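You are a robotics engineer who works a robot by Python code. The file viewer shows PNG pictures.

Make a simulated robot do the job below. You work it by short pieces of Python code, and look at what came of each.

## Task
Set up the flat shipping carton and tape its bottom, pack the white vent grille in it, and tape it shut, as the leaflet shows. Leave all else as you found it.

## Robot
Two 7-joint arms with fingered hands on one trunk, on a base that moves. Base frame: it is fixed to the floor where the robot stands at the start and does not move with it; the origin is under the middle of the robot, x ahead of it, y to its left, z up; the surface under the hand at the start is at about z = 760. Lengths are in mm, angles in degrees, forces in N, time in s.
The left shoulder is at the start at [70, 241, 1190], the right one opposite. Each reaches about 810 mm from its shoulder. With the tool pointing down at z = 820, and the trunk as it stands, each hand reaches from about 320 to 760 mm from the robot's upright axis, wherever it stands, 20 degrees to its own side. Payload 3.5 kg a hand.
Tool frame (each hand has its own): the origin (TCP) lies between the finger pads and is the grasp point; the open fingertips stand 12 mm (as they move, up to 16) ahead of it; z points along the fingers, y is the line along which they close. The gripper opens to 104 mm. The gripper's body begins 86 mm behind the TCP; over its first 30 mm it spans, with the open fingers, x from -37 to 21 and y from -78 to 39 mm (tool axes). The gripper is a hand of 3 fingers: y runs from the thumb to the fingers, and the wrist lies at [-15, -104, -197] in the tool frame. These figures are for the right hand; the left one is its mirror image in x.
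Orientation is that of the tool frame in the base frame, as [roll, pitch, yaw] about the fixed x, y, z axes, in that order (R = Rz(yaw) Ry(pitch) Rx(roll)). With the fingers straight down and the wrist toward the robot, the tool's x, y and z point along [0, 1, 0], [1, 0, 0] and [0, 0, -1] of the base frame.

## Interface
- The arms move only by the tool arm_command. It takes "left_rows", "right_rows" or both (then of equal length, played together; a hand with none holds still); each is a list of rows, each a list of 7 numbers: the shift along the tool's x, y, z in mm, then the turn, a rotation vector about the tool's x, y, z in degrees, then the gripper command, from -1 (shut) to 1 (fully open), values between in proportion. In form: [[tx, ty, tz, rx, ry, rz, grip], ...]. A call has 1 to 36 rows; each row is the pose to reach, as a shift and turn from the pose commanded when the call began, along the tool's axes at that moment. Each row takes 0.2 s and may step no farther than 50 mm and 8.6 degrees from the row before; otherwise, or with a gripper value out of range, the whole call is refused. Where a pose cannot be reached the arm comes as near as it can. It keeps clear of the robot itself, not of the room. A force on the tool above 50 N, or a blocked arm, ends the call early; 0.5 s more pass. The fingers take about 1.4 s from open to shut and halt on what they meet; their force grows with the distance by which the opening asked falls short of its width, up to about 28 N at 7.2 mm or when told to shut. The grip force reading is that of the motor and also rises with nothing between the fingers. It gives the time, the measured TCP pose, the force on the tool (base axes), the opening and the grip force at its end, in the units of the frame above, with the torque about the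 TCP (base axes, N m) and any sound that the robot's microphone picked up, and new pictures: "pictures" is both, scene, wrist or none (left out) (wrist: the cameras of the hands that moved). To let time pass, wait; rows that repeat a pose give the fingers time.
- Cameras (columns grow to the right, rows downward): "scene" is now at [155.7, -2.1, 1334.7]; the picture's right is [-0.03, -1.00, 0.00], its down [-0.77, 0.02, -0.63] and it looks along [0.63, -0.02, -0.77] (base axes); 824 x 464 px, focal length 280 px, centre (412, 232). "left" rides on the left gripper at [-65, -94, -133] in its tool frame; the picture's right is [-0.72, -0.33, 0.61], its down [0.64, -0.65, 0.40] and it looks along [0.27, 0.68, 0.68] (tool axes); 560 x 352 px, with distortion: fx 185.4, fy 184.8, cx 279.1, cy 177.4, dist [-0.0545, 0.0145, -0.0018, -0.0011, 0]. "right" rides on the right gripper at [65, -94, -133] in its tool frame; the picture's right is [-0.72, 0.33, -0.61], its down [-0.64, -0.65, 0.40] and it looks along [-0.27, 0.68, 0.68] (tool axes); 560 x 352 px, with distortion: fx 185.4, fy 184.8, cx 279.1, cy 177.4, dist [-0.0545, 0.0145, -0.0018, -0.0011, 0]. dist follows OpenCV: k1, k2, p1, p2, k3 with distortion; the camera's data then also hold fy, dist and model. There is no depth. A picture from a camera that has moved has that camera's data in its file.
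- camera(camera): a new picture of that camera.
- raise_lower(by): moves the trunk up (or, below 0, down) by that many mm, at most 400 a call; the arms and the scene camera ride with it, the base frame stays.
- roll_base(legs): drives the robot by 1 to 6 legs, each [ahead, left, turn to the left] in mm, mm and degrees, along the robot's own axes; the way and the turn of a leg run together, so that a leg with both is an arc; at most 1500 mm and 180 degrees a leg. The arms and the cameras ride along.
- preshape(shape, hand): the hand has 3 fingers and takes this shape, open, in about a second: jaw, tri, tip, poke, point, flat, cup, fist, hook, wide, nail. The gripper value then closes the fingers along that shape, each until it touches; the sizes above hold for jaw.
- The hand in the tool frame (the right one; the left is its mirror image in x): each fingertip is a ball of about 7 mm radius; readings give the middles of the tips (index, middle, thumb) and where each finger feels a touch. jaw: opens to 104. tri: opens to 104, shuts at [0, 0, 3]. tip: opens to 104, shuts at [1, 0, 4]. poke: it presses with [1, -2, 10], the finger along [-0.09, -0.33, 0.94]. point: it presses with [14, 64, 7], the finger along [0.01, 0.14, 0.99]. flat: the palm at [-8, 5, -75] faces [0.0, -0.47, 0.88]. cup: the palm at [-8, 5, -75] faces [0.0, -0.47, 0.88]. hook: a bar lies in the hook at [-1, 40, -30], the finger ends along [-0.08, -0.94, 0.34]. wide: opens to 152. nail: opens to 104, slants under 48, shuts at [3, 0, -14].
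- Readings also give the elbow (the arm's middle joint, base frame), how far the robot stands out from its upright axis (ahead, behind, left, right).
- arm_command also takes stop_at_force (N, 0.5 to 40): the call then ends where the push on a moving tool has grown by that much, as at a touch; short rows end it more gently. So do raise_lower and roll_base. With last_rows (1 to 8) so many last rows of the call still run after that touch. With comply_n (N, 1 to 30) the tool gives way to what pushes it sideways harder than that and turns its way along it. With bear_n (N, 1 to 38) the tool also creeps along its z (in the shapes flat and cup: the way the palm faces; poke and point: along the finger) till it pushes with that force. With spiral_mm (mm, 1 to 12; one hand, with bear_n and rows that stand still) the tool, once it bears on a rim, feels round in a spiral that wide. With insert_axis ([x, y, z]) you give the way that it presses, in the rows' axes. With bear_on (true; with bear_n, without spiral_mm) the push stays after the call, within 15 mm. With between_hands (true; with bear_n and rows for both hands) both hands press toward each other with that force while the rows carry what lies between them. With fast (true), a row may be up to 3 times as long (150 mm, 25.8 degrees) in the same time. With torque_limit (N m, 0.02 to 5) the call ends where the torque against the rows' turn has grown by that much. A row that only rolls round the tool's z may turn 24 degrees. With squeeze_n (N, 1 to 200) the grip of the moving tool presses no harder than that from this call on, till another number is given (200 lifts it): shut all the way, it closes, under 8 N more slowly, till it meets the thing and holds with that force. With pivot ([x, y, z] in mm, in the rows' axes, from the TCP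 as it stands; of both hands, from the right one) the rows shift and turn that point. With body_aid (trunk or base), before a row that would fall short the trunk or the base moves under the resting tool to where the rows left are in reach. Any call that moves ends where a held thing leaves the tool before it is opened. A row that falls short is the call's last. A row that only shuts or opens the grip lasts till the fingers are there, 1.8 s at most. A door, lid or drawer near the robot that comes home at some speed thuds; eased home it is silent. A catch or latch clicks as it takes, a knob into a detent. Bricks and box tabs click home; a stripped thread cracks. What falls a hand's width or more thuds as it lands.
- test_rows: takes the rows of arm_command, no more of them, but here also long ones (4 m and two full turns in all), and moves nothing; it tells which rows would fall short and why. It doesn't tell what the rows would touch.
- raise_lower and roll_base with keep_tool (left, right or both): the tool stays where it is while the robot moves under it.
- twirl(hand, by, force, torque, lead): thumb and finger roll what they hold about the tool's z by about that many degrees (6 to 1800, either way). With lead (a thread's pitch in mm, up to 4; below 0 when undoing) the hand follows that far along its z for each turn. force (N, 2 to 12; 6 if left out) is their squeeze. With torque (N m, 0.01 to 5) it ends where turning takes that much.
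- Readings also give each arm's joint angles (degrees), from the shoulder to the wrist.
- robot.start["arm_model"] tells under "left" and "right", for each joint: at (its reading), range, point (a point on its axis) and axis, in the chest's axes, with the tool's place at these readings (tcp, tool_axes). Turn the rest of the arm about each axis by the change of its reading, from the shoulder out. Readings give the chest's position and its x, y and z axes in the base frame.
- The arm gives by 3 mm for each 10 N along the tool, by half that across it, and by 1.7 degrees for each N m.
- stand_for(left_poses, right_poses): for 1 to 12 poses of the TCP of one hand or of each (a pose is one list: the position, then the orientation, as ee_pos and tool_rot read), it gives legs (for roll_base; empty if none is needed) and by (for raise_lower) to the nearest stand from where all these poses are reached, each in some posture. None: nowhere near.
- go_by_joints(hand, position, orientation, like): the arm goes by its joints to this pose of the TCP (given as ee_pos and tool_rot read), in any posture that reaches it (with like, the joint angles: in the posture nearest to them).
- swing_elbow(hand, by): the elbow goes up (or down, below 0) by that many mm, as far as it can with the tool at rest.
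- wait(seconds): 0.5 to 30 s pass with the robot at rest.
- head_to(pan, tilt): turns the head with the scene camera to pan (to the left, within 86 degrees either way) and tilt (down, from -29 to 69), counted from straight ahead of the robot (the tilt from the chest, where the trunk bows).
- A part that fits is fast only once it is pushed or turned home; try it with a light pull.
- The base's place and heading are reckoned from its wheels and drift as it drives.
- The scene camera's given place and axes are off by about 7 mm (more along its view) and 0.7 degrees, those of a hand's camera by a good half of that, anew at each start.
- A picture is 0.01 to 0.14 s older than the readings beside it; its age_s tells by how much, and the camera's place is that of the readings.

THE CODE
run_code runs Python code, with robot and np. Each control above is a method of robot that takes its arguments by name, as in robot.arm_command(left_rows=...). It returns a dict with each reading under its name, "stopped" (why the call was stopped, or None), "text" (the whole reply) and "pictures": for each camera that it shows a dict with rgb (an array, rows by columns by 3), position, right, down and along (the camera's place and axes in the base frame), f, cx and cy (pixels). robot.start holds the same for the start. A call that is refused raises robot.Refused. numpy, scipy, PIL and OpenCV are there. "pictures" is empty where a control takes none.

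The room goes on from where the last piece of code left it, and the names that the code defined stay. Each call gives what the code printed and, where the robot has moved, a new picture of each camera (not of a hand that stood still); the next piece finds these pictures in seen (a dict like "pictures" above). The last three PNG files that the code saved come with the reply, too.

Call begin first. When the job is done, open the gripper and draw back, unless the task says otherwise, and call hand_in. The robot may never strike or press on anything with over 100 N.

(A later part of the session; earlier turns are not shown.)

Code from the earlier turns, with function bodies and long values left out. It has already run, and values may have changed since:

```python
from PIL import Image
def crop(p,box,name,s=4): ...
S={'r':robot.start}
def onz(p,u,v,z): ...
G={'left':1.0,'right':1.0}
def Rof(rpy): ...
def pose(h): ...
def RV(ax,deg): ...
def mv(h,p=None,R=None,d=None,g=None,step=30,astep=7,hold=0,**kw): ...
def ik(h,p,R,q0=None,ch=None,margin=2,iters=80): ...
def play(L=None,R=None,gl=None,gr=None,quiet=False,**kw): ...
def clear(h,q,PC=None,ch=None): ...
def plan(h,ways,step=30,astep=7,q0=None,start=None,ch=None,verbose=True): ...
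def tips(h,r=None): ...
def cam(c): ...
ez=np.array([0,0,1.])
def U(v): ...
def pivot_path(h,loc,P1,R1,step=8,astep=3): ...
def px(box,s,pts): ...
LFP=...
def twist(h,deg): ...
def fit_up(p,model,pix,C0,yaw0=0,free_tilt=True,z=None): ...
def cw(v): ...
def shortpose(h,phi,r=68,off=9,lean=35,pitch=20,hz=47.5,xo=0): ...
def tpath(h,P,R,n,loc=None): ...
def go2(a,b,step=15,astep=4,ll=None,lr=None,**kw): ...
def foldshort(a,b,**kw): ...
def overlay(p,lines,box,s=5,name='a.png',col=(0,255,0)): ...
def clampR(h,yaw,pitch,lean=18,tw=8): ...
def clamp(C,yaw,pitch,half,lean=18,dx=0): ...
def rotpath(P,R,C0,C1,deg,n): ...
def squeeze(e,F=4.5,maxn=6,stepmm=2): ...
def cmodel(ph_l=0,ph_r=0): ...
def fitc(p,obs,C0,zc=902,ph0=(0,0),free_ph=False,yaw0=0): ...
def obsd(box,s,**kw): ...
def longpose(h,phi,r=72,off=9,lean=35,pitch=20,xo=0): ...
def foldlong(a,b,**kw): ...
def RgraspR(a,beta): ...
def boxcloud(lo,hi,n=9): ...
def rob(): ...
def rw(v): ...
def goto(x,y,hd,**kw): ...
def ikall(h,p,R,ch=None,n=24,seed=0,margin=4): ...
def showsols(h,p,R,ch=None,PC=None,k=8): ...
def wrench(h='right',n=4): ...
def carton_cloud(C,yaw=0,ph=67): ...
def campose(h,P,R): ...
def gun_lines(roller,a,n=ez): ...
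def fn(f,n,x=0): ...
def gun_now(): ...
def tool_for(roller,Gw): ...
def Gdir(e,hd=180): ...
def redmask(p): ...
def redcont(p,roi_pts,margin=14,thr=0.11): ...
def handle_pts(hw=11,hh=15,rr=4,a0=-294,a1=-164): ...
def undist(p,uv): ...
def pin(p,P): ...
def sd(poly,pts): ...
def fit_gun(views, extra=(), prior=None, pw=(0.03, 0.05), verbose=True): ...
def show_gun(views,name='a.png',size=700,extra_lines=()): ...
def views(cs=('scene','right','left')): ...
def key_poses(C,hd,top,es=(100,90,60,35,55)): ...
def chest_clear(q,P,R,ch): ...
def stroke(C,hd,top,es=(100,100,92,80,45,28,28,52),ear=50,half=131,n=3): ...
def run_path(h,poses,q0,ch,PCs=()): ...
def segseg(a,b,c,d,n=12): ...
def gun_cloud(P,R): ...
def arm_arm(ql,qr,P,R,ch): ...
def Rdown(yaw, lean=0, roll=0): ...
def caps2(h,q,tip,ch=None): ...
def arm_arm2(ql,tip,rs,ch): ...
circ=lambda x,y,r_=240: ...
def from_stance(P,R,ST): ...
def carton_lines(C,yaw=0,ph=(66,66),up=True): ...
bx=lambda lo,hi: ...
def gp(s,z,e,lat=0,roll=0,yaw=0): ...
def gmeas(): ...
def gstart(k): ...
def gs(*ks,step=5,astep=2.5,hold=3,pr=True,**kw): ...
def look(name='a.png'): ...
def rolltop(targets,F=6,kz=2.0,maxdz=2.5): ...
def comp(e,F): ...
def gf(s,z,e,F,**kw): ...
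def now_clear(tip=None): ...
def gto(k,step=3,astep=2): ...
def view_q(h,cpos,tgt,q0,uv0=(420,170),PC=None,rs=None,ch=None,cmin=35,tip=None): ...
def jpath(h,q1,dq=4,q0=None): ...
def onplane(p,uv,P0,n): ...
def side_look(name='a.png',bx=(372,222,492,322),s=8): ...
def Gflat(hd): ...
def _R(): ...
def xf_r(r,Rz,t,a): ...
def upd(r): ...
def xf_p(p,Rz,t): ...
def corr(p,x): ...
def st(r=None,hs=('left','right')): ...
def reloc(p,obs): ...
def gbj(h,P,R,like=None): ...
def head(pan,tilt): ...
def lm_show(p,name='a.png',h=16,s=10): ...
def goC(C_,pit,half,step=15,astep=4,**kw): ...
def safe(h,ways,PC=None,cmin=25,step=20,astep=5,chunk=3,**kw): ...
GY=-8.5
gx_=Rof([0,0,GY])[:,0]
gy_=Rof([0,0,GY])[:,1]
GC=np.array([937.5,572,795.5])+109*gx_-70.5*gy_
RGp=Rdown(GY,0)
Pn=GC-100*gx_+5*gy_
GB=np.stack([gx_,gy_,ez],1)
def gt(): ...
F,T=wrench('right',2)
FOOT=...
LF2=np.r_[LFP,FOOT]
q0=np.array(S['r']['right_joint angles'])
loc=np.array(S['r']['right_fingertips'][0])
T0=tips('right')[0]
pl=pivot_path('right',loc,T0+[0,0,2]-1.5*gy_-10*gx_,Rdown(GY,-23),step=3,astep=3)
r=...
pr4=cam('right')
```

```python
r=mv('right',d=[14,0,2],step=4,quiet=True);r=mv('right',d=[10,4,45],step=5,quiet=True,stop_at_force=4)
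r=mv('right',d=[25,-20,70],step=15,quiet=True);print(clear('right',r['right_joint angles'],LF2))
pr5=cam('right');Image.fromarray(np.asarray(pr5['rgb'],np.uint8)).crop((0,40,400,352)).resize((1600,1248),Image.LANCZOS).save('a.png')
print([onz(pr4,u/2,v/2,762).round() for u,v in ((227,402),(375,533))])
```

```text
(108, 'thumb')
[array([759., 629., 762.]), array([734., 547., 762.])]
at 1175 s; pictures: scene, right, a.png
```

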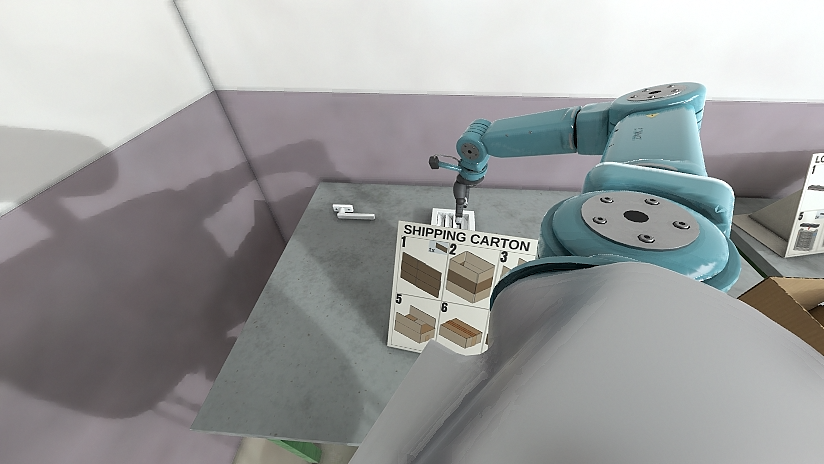

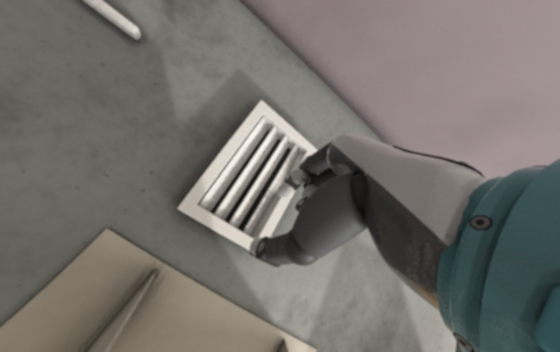

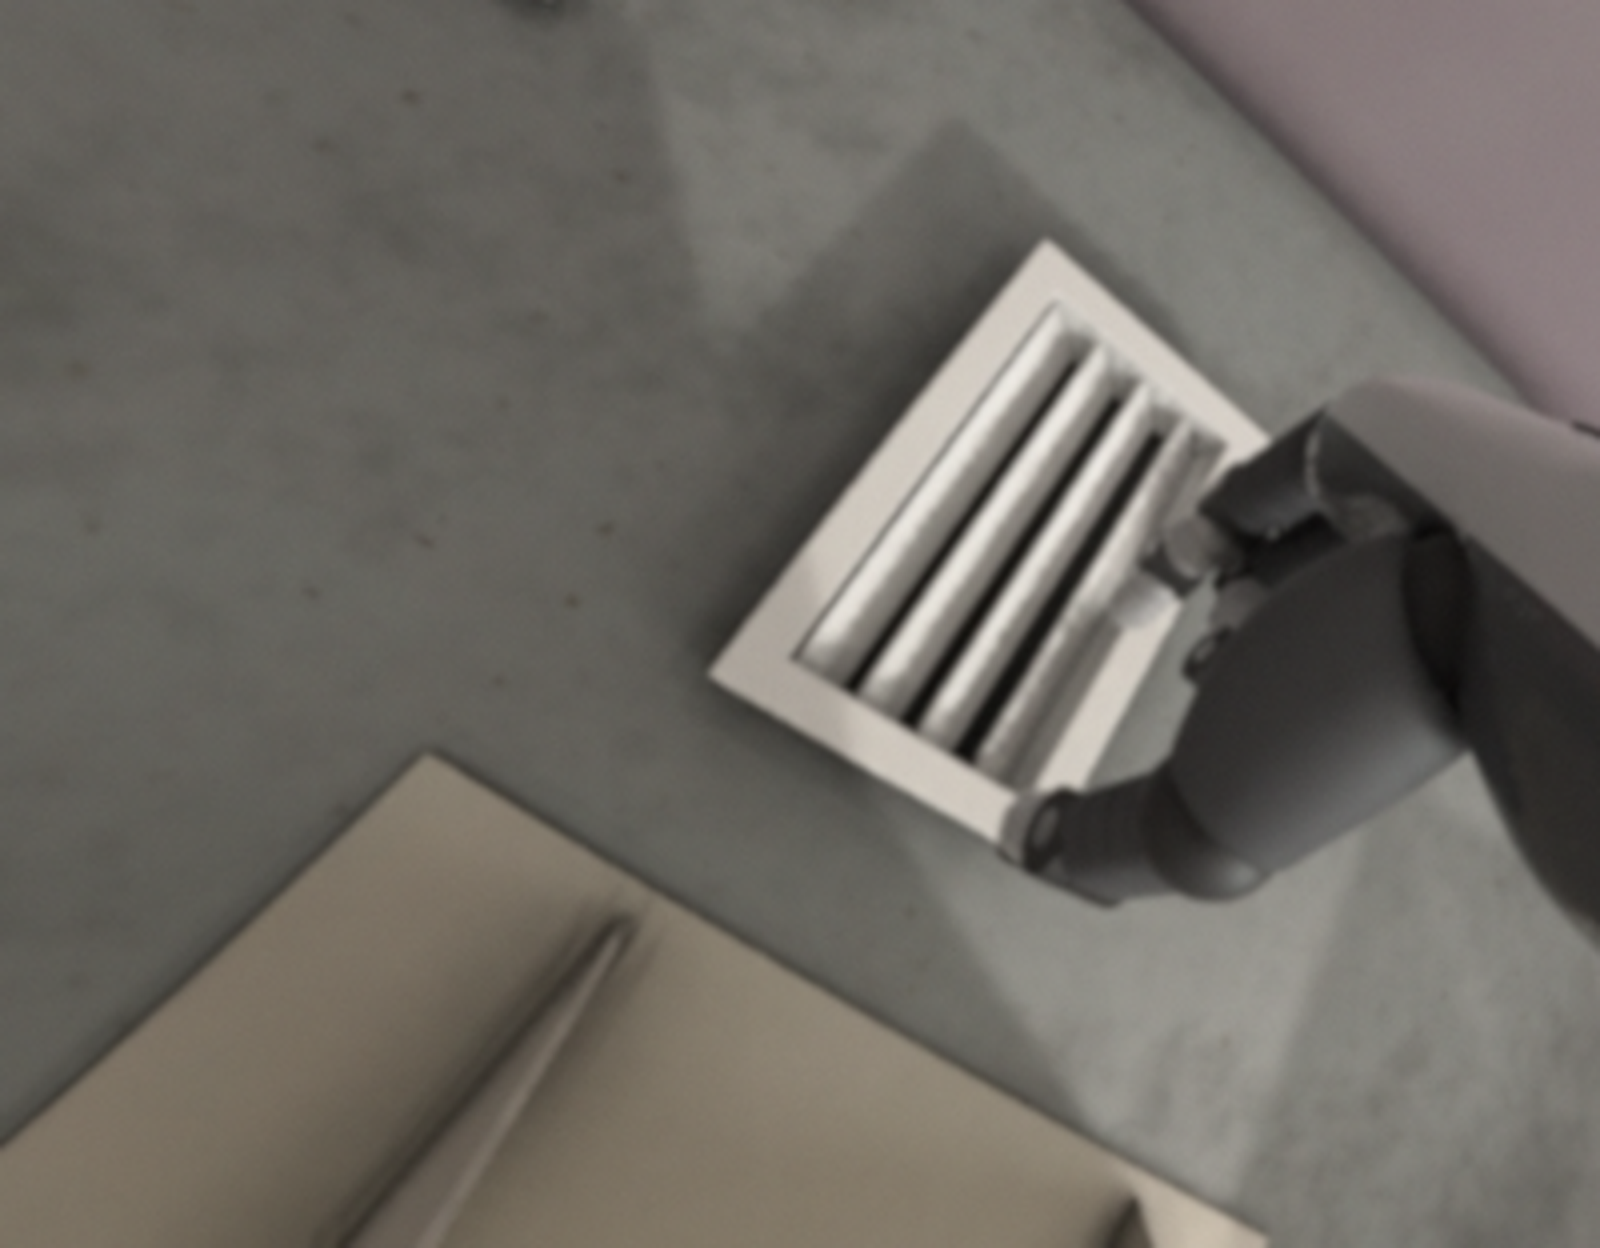

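```python
a5=obsd((0,40),4,nl=(708,672),fl=(1047,236),inl=(788,658),ifl=(1057,298),ifr=(1227,440))
Q_={k:onz(pr5,*v,795.5) for k,v in a5.items()};print({k:v.round(1) for k,v in Q_.items()})
d=Q_['fl']-Q_['nl'];GY=np.degrees(np.arctan2(d[1],d[0]));gx_=Rof([0,0,GY])[:,0];gy_=Rof([0,0,GY])[:,1];GB=np.stack([gx_,gy_,ez],1)
GC=(Q_['fl']+Q_['nl'])/2-70.5*gy_;print(GY,np.linalg.norm(d),GC,[((v-GC)@GB).round(1) for v in Q_.values()])
for nm,uv in zip('1234',px((0,40),4,[(915,525),(985,540),(1040,560),(1095,565)])): print(nm,((onz(pr5,*uv,791)-GC)@GB).round(1))
GUS=np.array([np.array(a)+(np.array(b)-a)*t for a,b in (((736,547,762),(700,547,1010)),((707,300,762),(670,300,1010))) for t in np.linspace(0,1,12)])
LF2=np.r_[LFP,FOOT,GUS]
r=upd(robot.preshape(shape='jaw',hand='right'));G['right']=1
Rc_=Rdown(GY+90,-18);Pc_=GC+3*gy_-12*ez
s=showsols('right',Pc_,Rc_,None,LF2,k=8)
pl=plan('right',[(Pc_+[-15,0,130],Rc_),(Pc_,Rc_)],step=20,astep=6);q=S['r']['right_joint angles']
for P,R in pl[::2]:
    q,e=ik('right',P,R,q);print(P.round(),q.round(),round(e,1),clear('right',q,LF2))
```

```text
{'nl': array([821.7, 569.4, 795.5]), 'fl': array([1041.3,  554.9,  795.5]), 'inl': array([837.6, 550.1, 795.5]), 'ifl': array([1019.5,  537.2,  795.5]), 'ifr': array([1015.5,  436. ,  795.5])}
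-3.7883118772875783 220.02384658993861 [926.83 491.82 795.5 ] [array([-110. ,   70.5,    0. ]), array([110. ,  70.5,   0. ]), array([-92.8,  52.2,   0. ]), array([89.4, 51.4,  0. ]), array([ 92.2, -49.8,   0. ])]
1 [-27.   43.2  -4.5]
2 [-15.5  17.5  -4.5]
3 [-8.7 -5.9 -4.5]
4 [  4.  -27.4  -4.5]
   q [ 46.  43.  61.  18.  -0. -74. -96.] elbow [ 681.  462. 1110.] marg 16 (22, 'fore') (22, 'fore')
   q [ 39.  52.  -7.  18.  70. -68. -86.] elbow [ 683.  444. 1115.] marg 16 (27, 'fore') (27, 'fore')
   q [ 40.  53. -12.  17.  75. -67. -86.] elbow [ 683.  444. 1116.] marg 15 (28, 'fore') (28, 'fore')
   q [ 41.  55. -27.  17.  88. -65. -85.] elbow [ 685.  442. 1119.] marg 15 (31, 'fore') (31, 'fore')
   q [ 43.  57. -46.  18. 105. -62. -86.] elbow [ 687.  440. 1123.] marg 16 (34, 'fore') (34, 'fore')
   q [ 49.  58. -72.  17. -52.  59.  92.] elbow [ 689.  443. 1128.] marg 15 (38, 'fore') (38, 'fore')
   q [ 52.  59. -86.  17. 140. -58. -89.] elbow [ 690.  443. 1131.] marg 15 (41, 'fore') (41, 'fore')
   q [  63.   56. -138.   17.    7.   56.   83.] elbow [ 693.  452. 1137.] marg 9 (46, 'fore') (46, 'fore')
  [912. 495. 914.] q [  85.   86. -106.   63.  120.  -57.  -62.] err 0.0 leaflet (95, 'cam')
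  [927. 495. 784.] q [  56.   59. -104.   17.  156.  -57.  -91.] err 0.2 leaflet (43, 'fore')
[863. 493. 918.] [  85.   97. -103.   93.   76.  -60.   63.] 0.0 (93, 'thumb')
[869. 493. 917.] [  85.   97. -103.   90.   79.  -56.   48.] 0.0 (100, 'cam')
[876. 493. 917.] [  85.   96. -104.   87.   84.  -53.   32.] 0.0 (96, 'cam')
[882. 494. 916.] [  86.   95. -104.   84.   90.  -51.   15.] 0.1 (95, 'cam')
[889. 494. 915.] [  86.   94. -105.   80.   97.  -50.   -2.] 0.1 (97, 'cam')
[896. 494. 915.] [  86.   92. -105.   76.  104.  -50.  -20.] 0.1 (102, 'cam')
[902. 494. 914.] [  86.   90. -106.   71.  111.  -52.  -37.] 0.1 (110, 'cam')
[909. 495. 914.] [  86.   88. -106.   66.  117.  -55.  -54.] 0.1 (121, 'cam')
[914. 495. 895.] [  83.   84. -108.   60.  124.  -54.  -65.] 0.1 (126, 'cam')
[918. 495. 858.] [  76.   78. -110.   52.  135.  -50.  -73.] 0.2 (118, 'fore')
[923. 495. 821.] [  68.   71. -110.   41.  146.  -49.  -81.] 0.3 (93, 'fore')
[927. 495. 784.] [  56.   59. -106.   18.  157.  -56.  -92.] 0.3 (44, 'fore')
at 1176 s; pictures: scene, right
```

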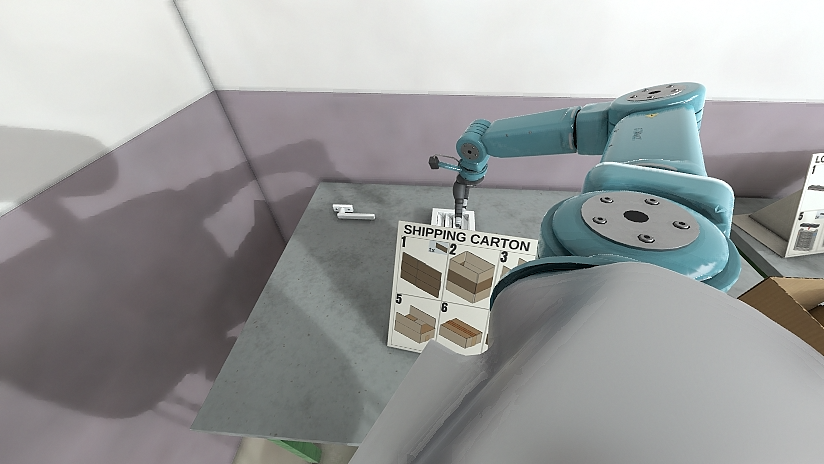

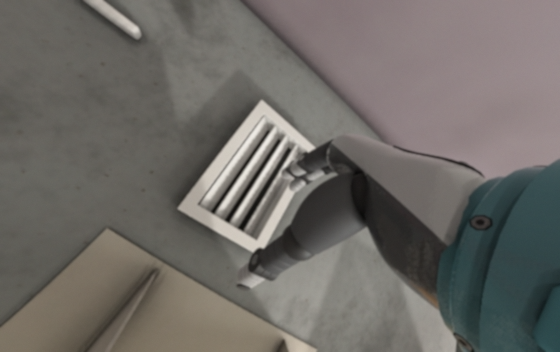

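```python
Rc_=RV(gy_,-6)@Rdown(GY+90,-14);print((Rc_@[-15,-104,-197]).round())
Pc_=GC+5*gy_-8.5*ez-3*gx_
safe('right',[(Pc_+[-15,0,150],Rc_)],LF2,gr=-0.41)
r=upd(robot.raise_lower(by=-40));print(r['chest position'],clear('right',r['right_joint angles'],LF2),r['right_ee_pos'])
ins=U(-ez*np.cos(np.radians(18))-gy_*np.sin(np.radians(18)))
q=S['r']['right_joint angles']
for P,R in plan('right',[(Pc_-32*ins,Rc_),(Pc_+6*ins,Rc_)],step=20,verbose=False):
    q,e=ik('right',P,R,q);print(P.round(),q.round(),round(e,1),clear('right',q,LF2))
print(S['r']['right_fingertips'],S['r']['right_gripper_width'])
```

```text
[-11. -53. 217.]
ok (89, 'cam') [  85.   94. -100.   76.  113.  -52.  -57.] [ 675.  302. 1249.]
[205.6, 576.4, 1213.4] (106, 'cam') [909.1, 496.4, 897.6]
[912. 498. 882.] [ 53.  95. -74.  76. 120. -46. -61.] 0.0 (107, 'cam')
[915. 501. 866.] [ 52.  93. -75.  73. 121. -45. -63.] 0.0 (106, 'fore')
[919. 503. 850.] [ 51.  90. -76.  70. 122. -44. -65.] 0.0 (98, 'fore')
[922. 505. 833.] [ 51.  88. -76.  67. 124. -43. -67.] 0.0 (89, 'fore')
[925. 507. 817.] [ 50.  85. -77.  64. 126. -42. -69.] 0.0 (80, 'fore')
[924. 501. 799.] [ 48.  83. -78.  61. 129. -40. -73.] 0.0 (71, 'fore')
[924. 495. 781.] [ 46.  81. -78.  57. 133. -39. -77.] 0.0 (61, 'fore')
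[[6.1, 22.5, 4.1], [-11.3, 21.5, 3.3], [0.0, -22.5, 2.9]] 28.5
at 1185 s; pictures: scene, right, left
```

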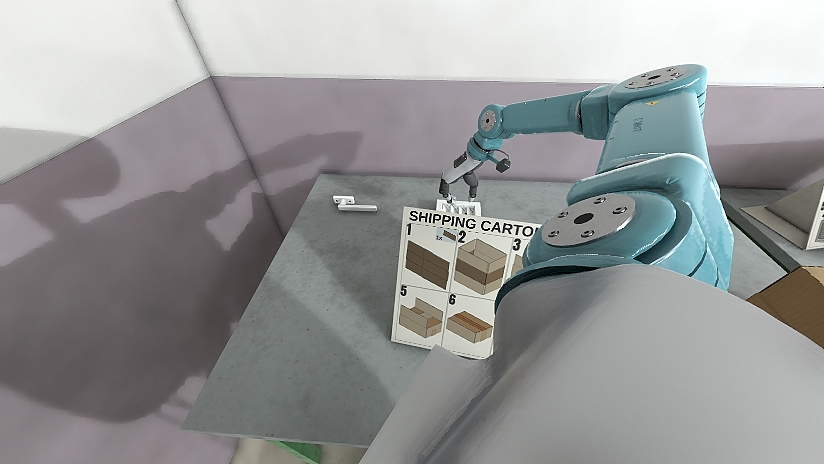

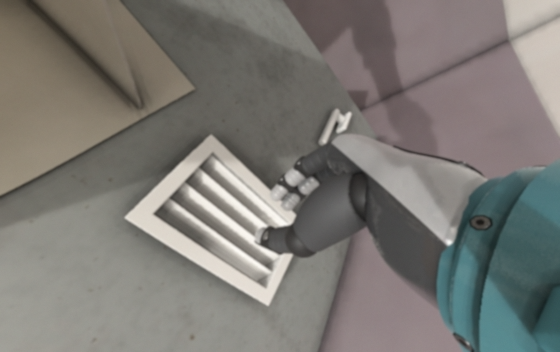

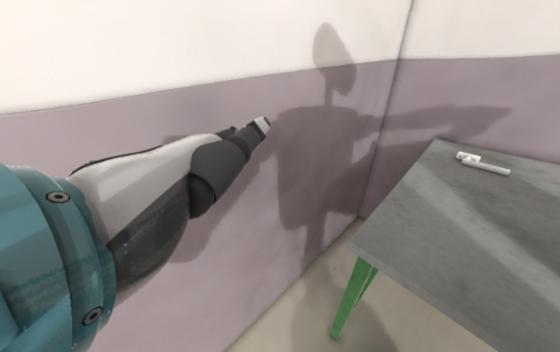

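```python
pr6=cam('right')
safe('right',[(Pc_-30*ins,Rc_)],LF2);r=mv('right',Pc_-30*ins,Rc_,hold=2,quiet=True)
print(gt());pr7=cam('right')
GL=lambda:[[GC+GB@[sx*110,sy*70.5,0] for sx,sy in ((1,1),(1,-1),(-1,-1),(-1,1),(1,1))]]+[[GC+GB@[-92,y_,-4.5],GC+GB@[92,y_,-4.5]] for y_ in (43,18.3,-6,-30)]
overlay(pr7,GL(),(120,100,380,340),5,'a.png');overlay(pr6,GL(),(110,120,330,320),6,'b.png');
```

```text
ok (79, 'fore') [ 49.  84. -75.  62. 126. -42. -71.] [ 698.  349. 1172.]
[[-8.0, 35.4, 10.2], [9.2, 34.7, 12.9], [-3.0, -7.9, 22.9]]
at 1187 s; pictures: scene, right, a.png, b.png
```

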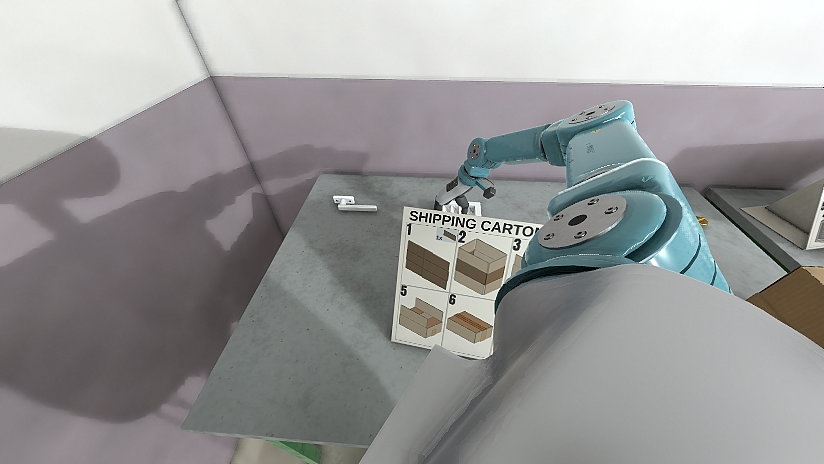

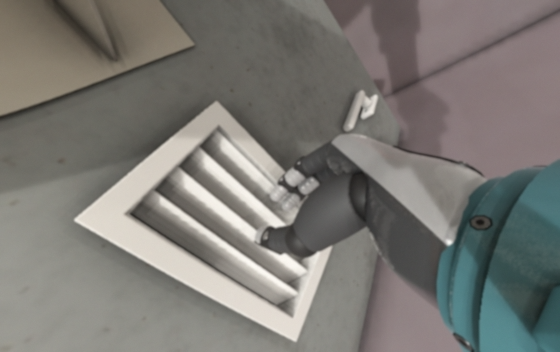

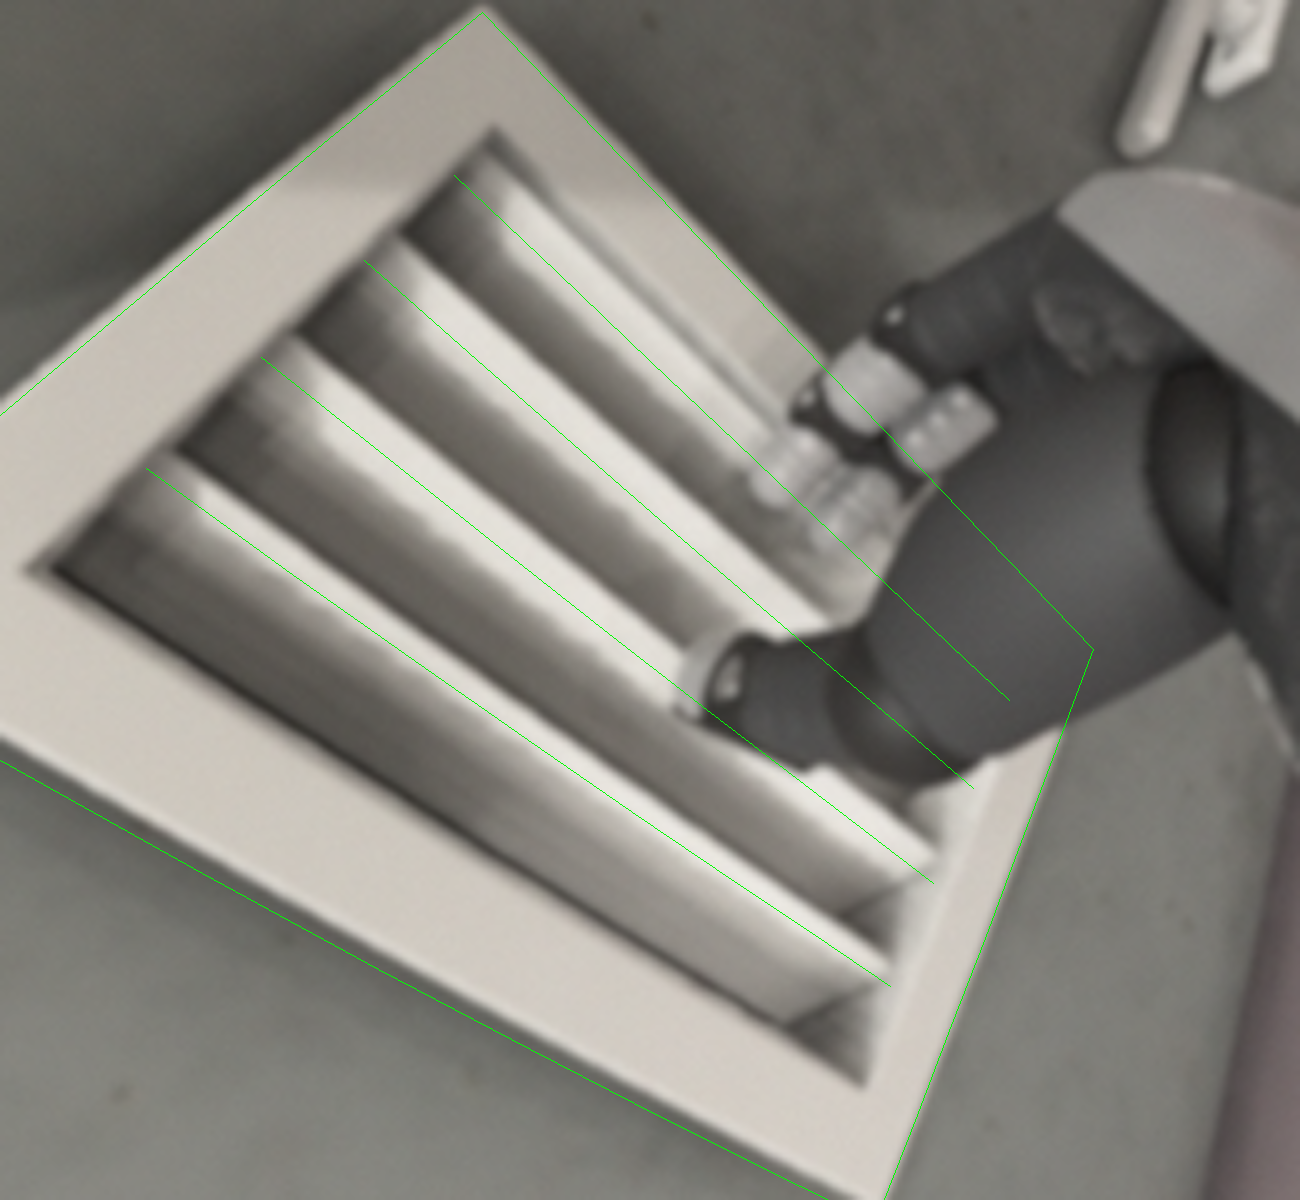

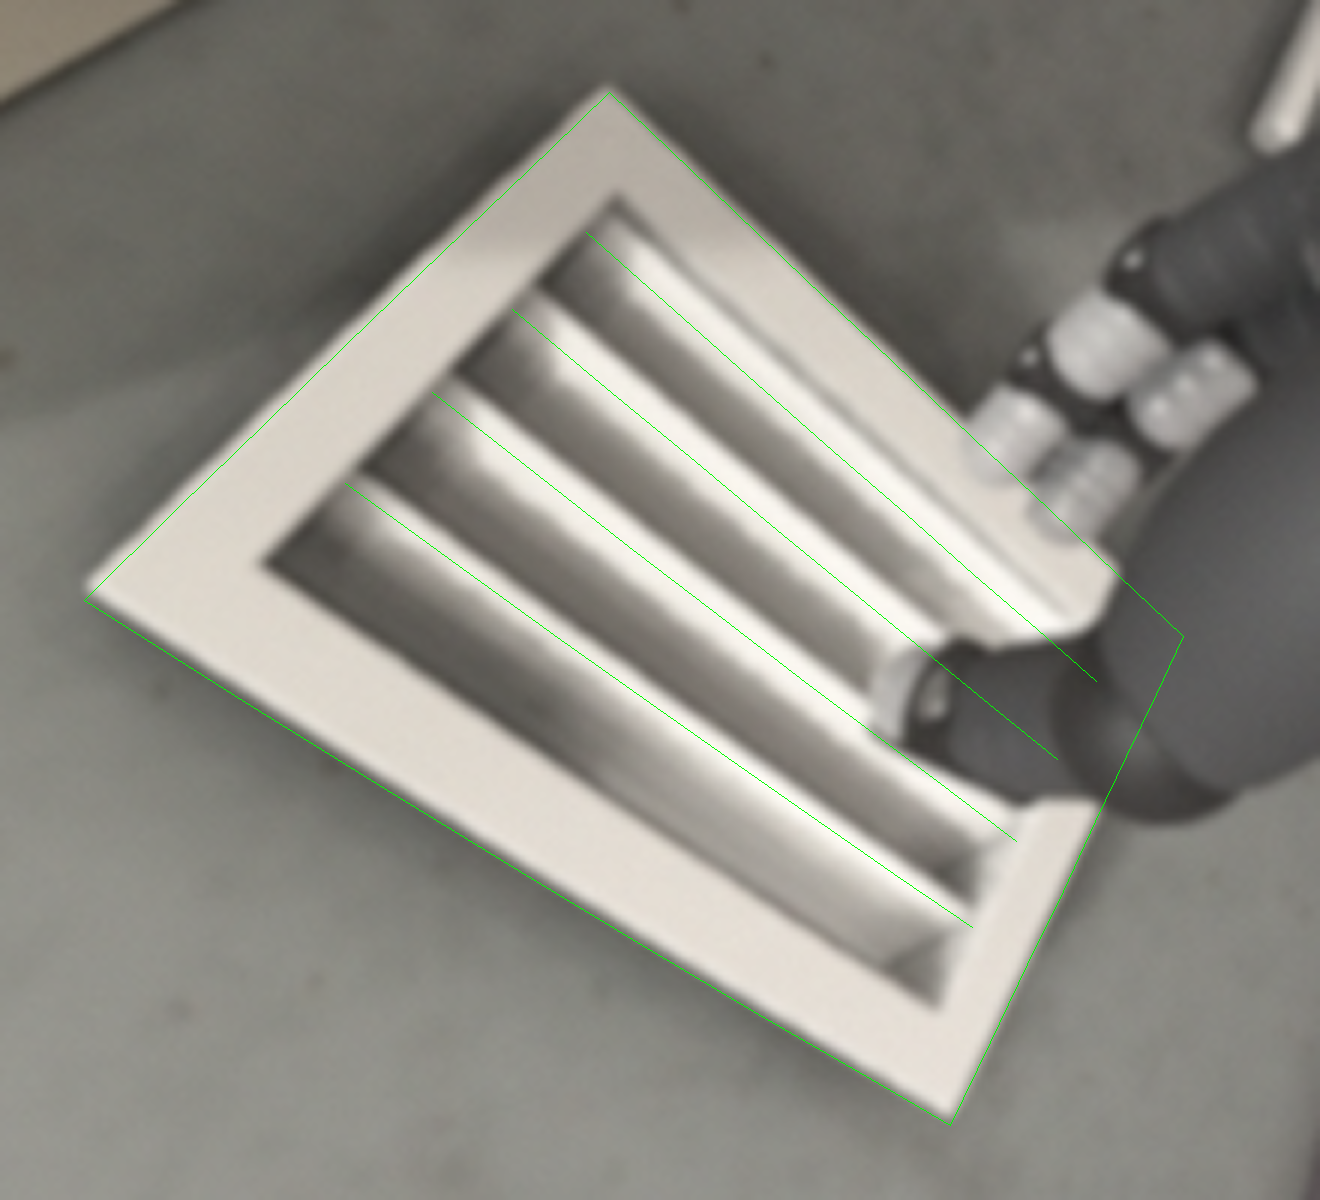

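```python
r=mv('right',d=2.5*gy_,hold=1,quiet=True)
r=mv('right',d=38*ins,step=2.5,quiet=True,stop_at_force=2.5);print(gt())
F,T=wrench('right',2);print((F@GB).round(1),S['r'].get('right_touch'))
pr8=cam('right');crop(pr8,(170,120,370,320),'a.png',6)
```

```text
OFF right [-0.8  7.7 26.3] 0.1
STOPPED: stopped in row 6 (right hand): the force on the tool changed by as much as was asked; the commanded pose now lies on the row's line, as far along as the tool got
R [924.4, 507.1, 805.1] [-166.0, 5.8, 176.37] F [0.1, -0.1, 1.0] T [0.02, -0.01, 0.0] w 28.5 gf 0.0 q [48, 83, -75, 61, 126, -42, -71] touch [None, [-9.9, 39.1, 0.6], None]
   stopped in row 6 (right hand) : the force on the tool changed by as much as was asked; the commanded pose now lies on the row's line, as far along as the tool got
[[-8.6, 35.9, -0.4], [8.6, 35.2, 2.4], [-3.6, -7.4, 12.2]]
[-0.1 -0.3  0.9] [None, [-9.8, 38.9, 0.9], None]
at 1191 s; pictures: scene, right, a.png
```

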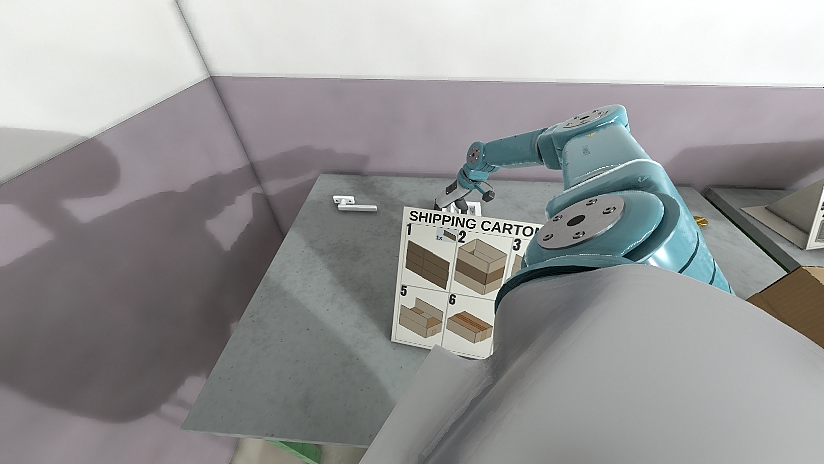

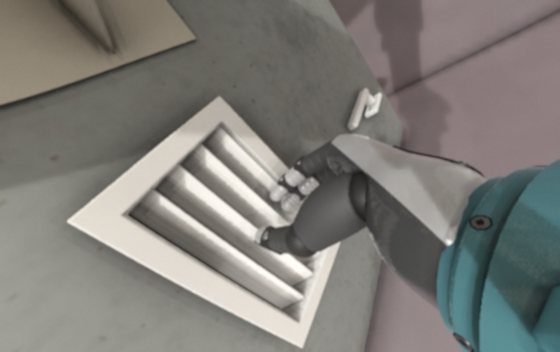

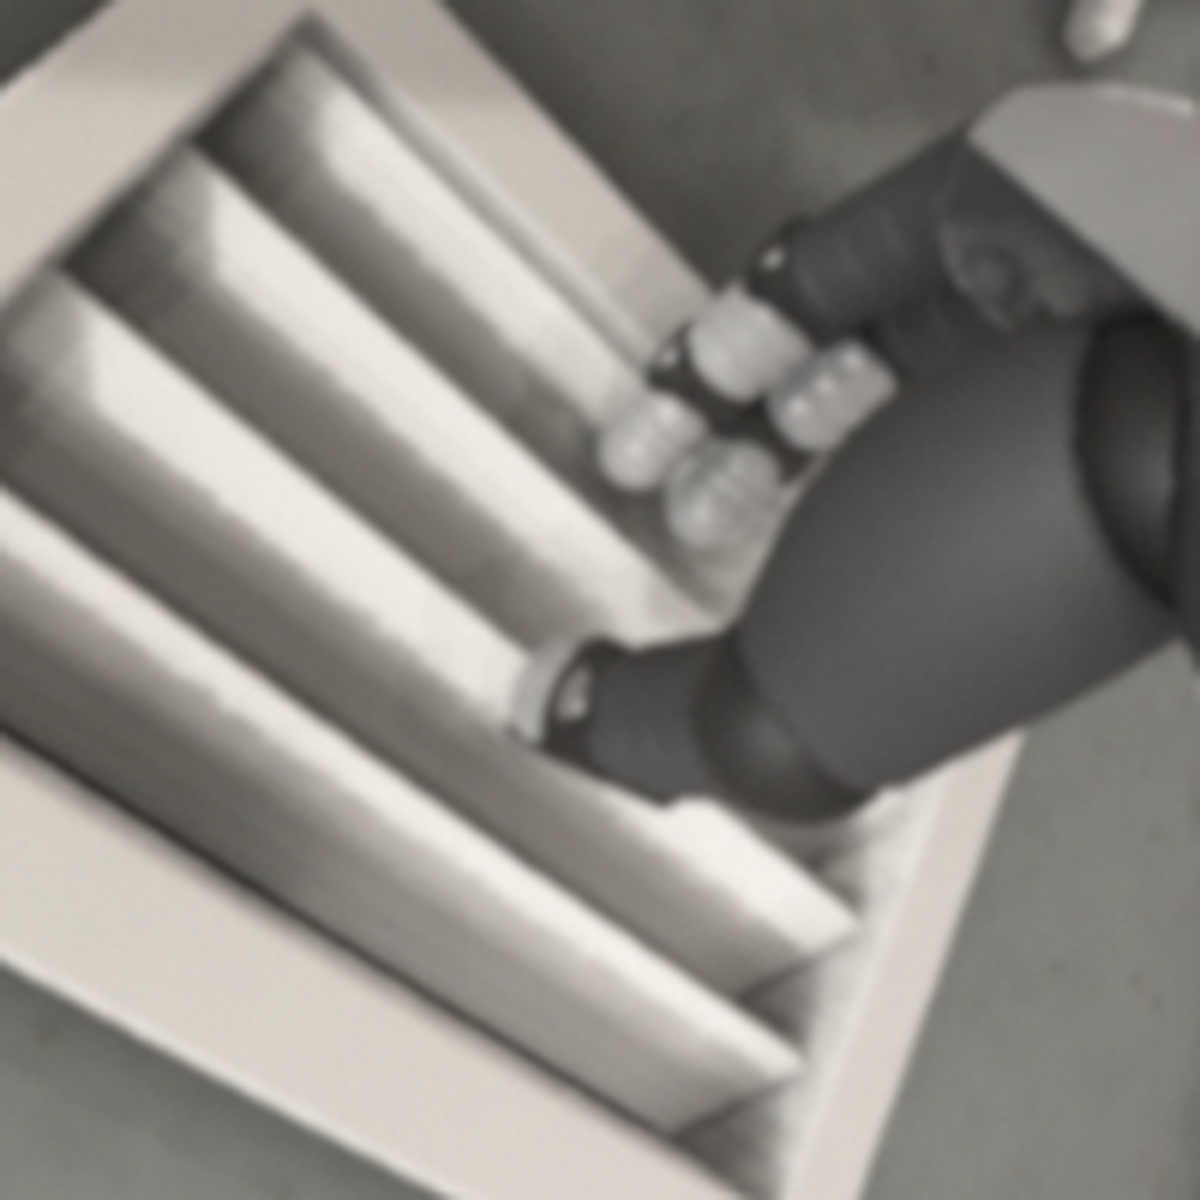

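```python
r=mv('right',d=-25*ins,step=6,quiet=True)
Rc_=RV(gy_,-4)@Rdown(GY-90,-7);print((Rc_@[-15,-104,-197]).round())
Pc_=GC-37.5*gy_-14*ez-2*gx_
q=S['r']['right_joint angles'];Rm=Rdown(GY,-10);Ph_=GC+[-10,-20,110]
ways=[(Ph_,pose('right')[1]),(Ph_,Rm),(Pc_+[0,0,110],Rc_),(Pc_,Rc_)]
for P,R in plan('right',ways,step=20,astep=6,verbose=False)[::3]:
    q,e=ik('right',P,R,q);print(P.round(),q.round(),round(e,1),clear('right',q,LF2))
```

```text
[-24.  81. 207.]
[925. 507. 845.] [ 51.  88. -74.  67. 122. -45. -66.] 0.0 (94, 'fore')
[919. 481. 890.] [ 52.  96. -73.  73. 123. -48. -65.] 0.1 (116, 'cam')
[917. 472. 906.] [ 50. 100. -73.  78. 121. -43. -52.] 0.0 (107, 'cam')
[917. 472. 906.] [ 46. 103. -71.  83. 113. -36. -28.] 0.0 (97, 'cam')
[917. 472. 906.] [ 40. 105. -67.  88. 101. -32.   1.] 0.0 (94, 'cam')
[917. 472. 906.] [ 35. 106. -64.  91.  87. -32.  32.] 0.0 (99, 'cam')
[917. 472. 906.] [ 33. 106. -61.  94.  76. -38.  59.] 0.0 (111, 'cam')
[917. 471. 905.] [ 33. 104. -60.  95.  69. -47.  79.] 0.0 (116, 'fore')
[918. 467. 902.] [ 34. 101. -57.  95.  66. -58.  97.] 0.2 (111, 'fore')
[919. 464. 899.] [ 34.  97. -54.  93.  65. -69. 111.] 0.1 (108, 'fore')
[920. 461. 897.] [ 36.  93. -52.  88.  65. -80. 123.] 0.0 (105, 'fore')
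[921. 458. 894.] [ 37.  88. -49.  83.  66. -89. 134.] 0.0 (100, 'fore')
[922. 455. 892.] [ 40.  83. -47.  75.  67. -97. 145.] 0.0 (89, 'upper')
[922. 455. 836.] [ 37.  77. -49.  69.  65. -91. 145.] 0.1 (59, 'fore')
[922. 455. 782.] [ 36.  70. -51.  60.  62. -85. 144.] 0.2 (26, 'fore')
at 1192 s; pictures: scene, right
```

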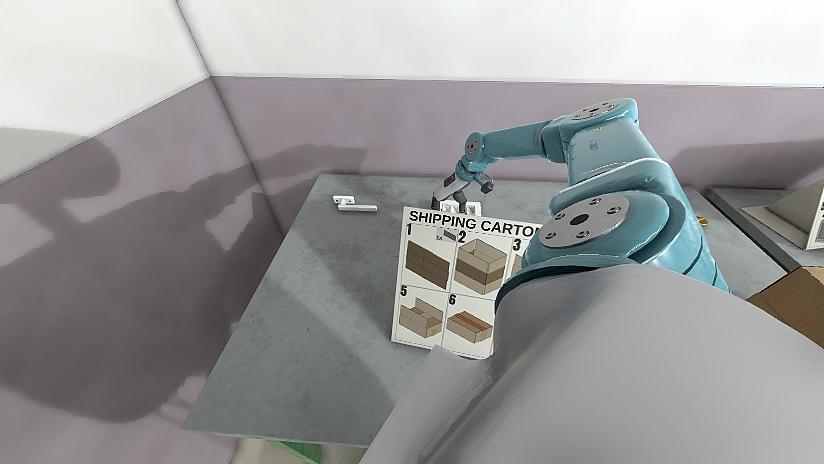

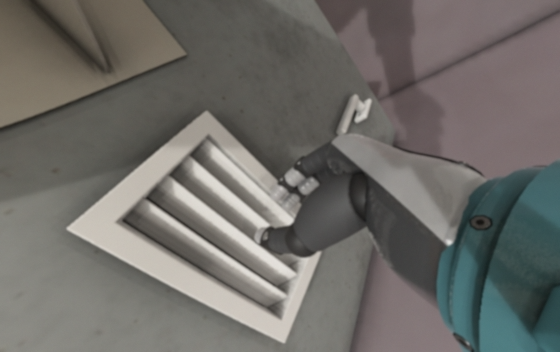

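```python
ok=safe('right',ways[:3],LF2,astep=7,chunk=6,gr=0.5)
r=upd(robot.swing_elbow(hand='right',by=45));print(r['right_elbow'],r['right_joint angles'])
ins=U(-ez*np.cos(np.radians(12))-gy_*np.sin(np.radians(12)))
ok=safe('right',[(Pc_-36*ins,Rc_)],LF2);r=mv('right',Pc_-36*ins,Rc_,hold=2,quiet=True)
print(gt(),r['right_gripper_width']);pr7=cam('right')
GL=lambda:[[GC+GB@[sx*110,sy*70.5,0] for sx,sy in ((1,1),(1,-1),(-1,-1),(-1,1),(1,1))]]+[[GC+GB@[-92,y_,-4.5],GC+GB@[92,y_,-4.5]] for y_ in (47,23,-2,-26.5)]
overlay(pr7,GL(),(100,100,400,352),4.5,'a.png');
```

```text
ok (89, 'upper') [ 41.  83. -48.  75.  67. -97. 145.] [ 702.  356. 1171.]
[706.0, 365.1, 1211.5] [113.9, 81.9, -133.7, 74.2, 79.2, -87.4, 147.5]
ok (81, 'fore') [  92.   74. -126.   66.   85.  -75.  149.] [ 714.  403. 1186.]
[[3.7, -75.0, 10.9], [-13.1, -74.5, 10.0], [-3.0, 19.2, 22.7]] 78.4
at 1206 s; pictures: scene, right, a.png
```

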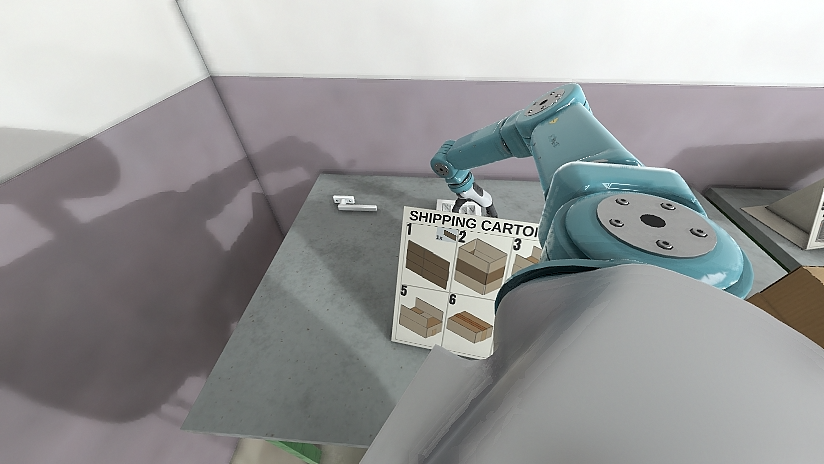

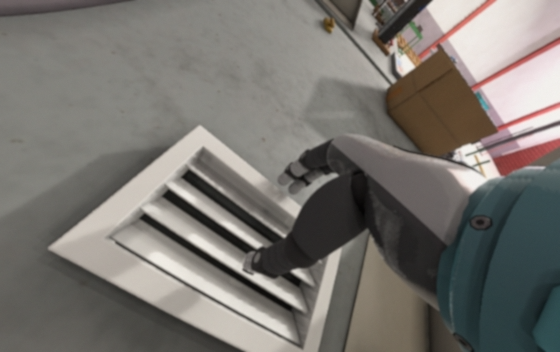

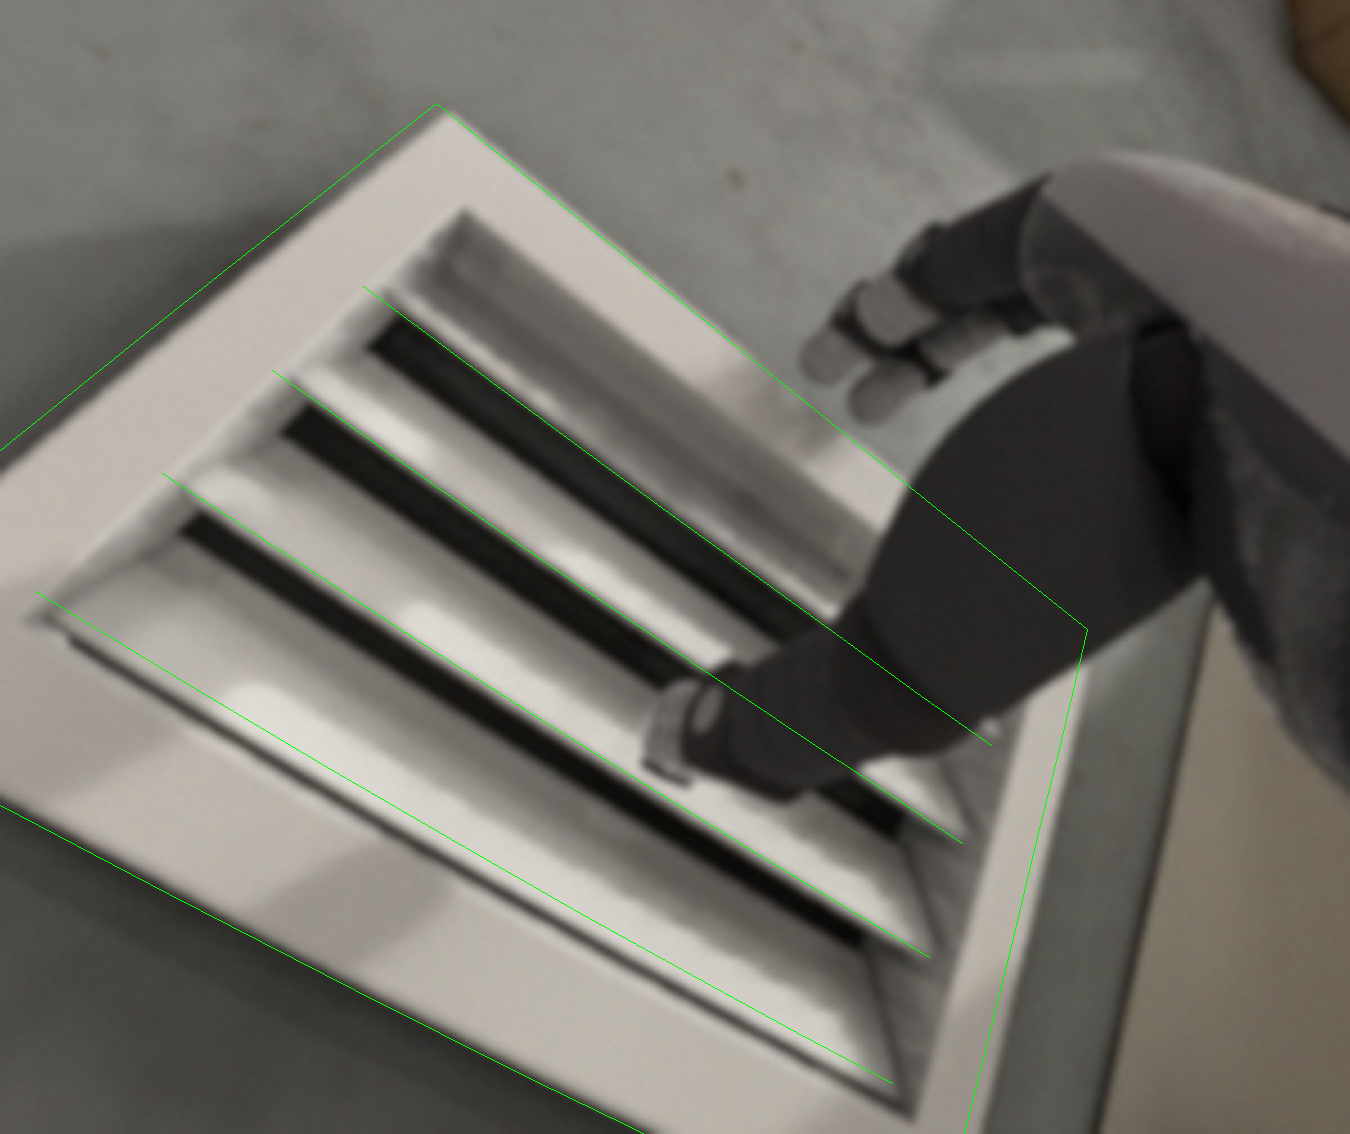

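```python
r=mv('right',d=-4.5*gy_-3*gx_,hold=1,quiet=True)
r=mv('right',d=41*ins,step=2.5,quiet=True,stop_at_force=2.5);print(gt())
F,T=wrench('right',2);print((F@GB).round(1),S['r'].get('right_touch'),clear('right',S['r']['right_joint angles'],LF2))
pr8=cam('right');crop(pr8,(170,120,370,320),'a.png',6)
```

```text
STOPPED: stopped in row 17 (right hand): the force on the tool changed by as much as was asked; the commanded pose now lies on the row's line, as far along as the tool got
R [918.1, 451.0, 781.0] [-173.0, -4.3, -3.73] F [0.86, 1.03, 2.1] T [0.06, -0.03, 0.04] w 79.8 gf 0.1 q [80, 72, -119, 61, 85, -70, 149] touch [None, None, [1.9, -45.8, 2.0]]
   stopped in row 17 (right hand) : the force on the tool changed by as much as was asked; the commanded pose now lies on the row's line, as far along as the tool got
[[0.8, -87.1, -23.6], [-15.9, -86.6, -24.6], [-5.9, 6.2, -12.0]]
[-0.3  1.2  1. ] [None, None, [1.5, -45.1, 1.2]] (60, 'fore')
at 1211 s; pictures: scene, right, a.png
```

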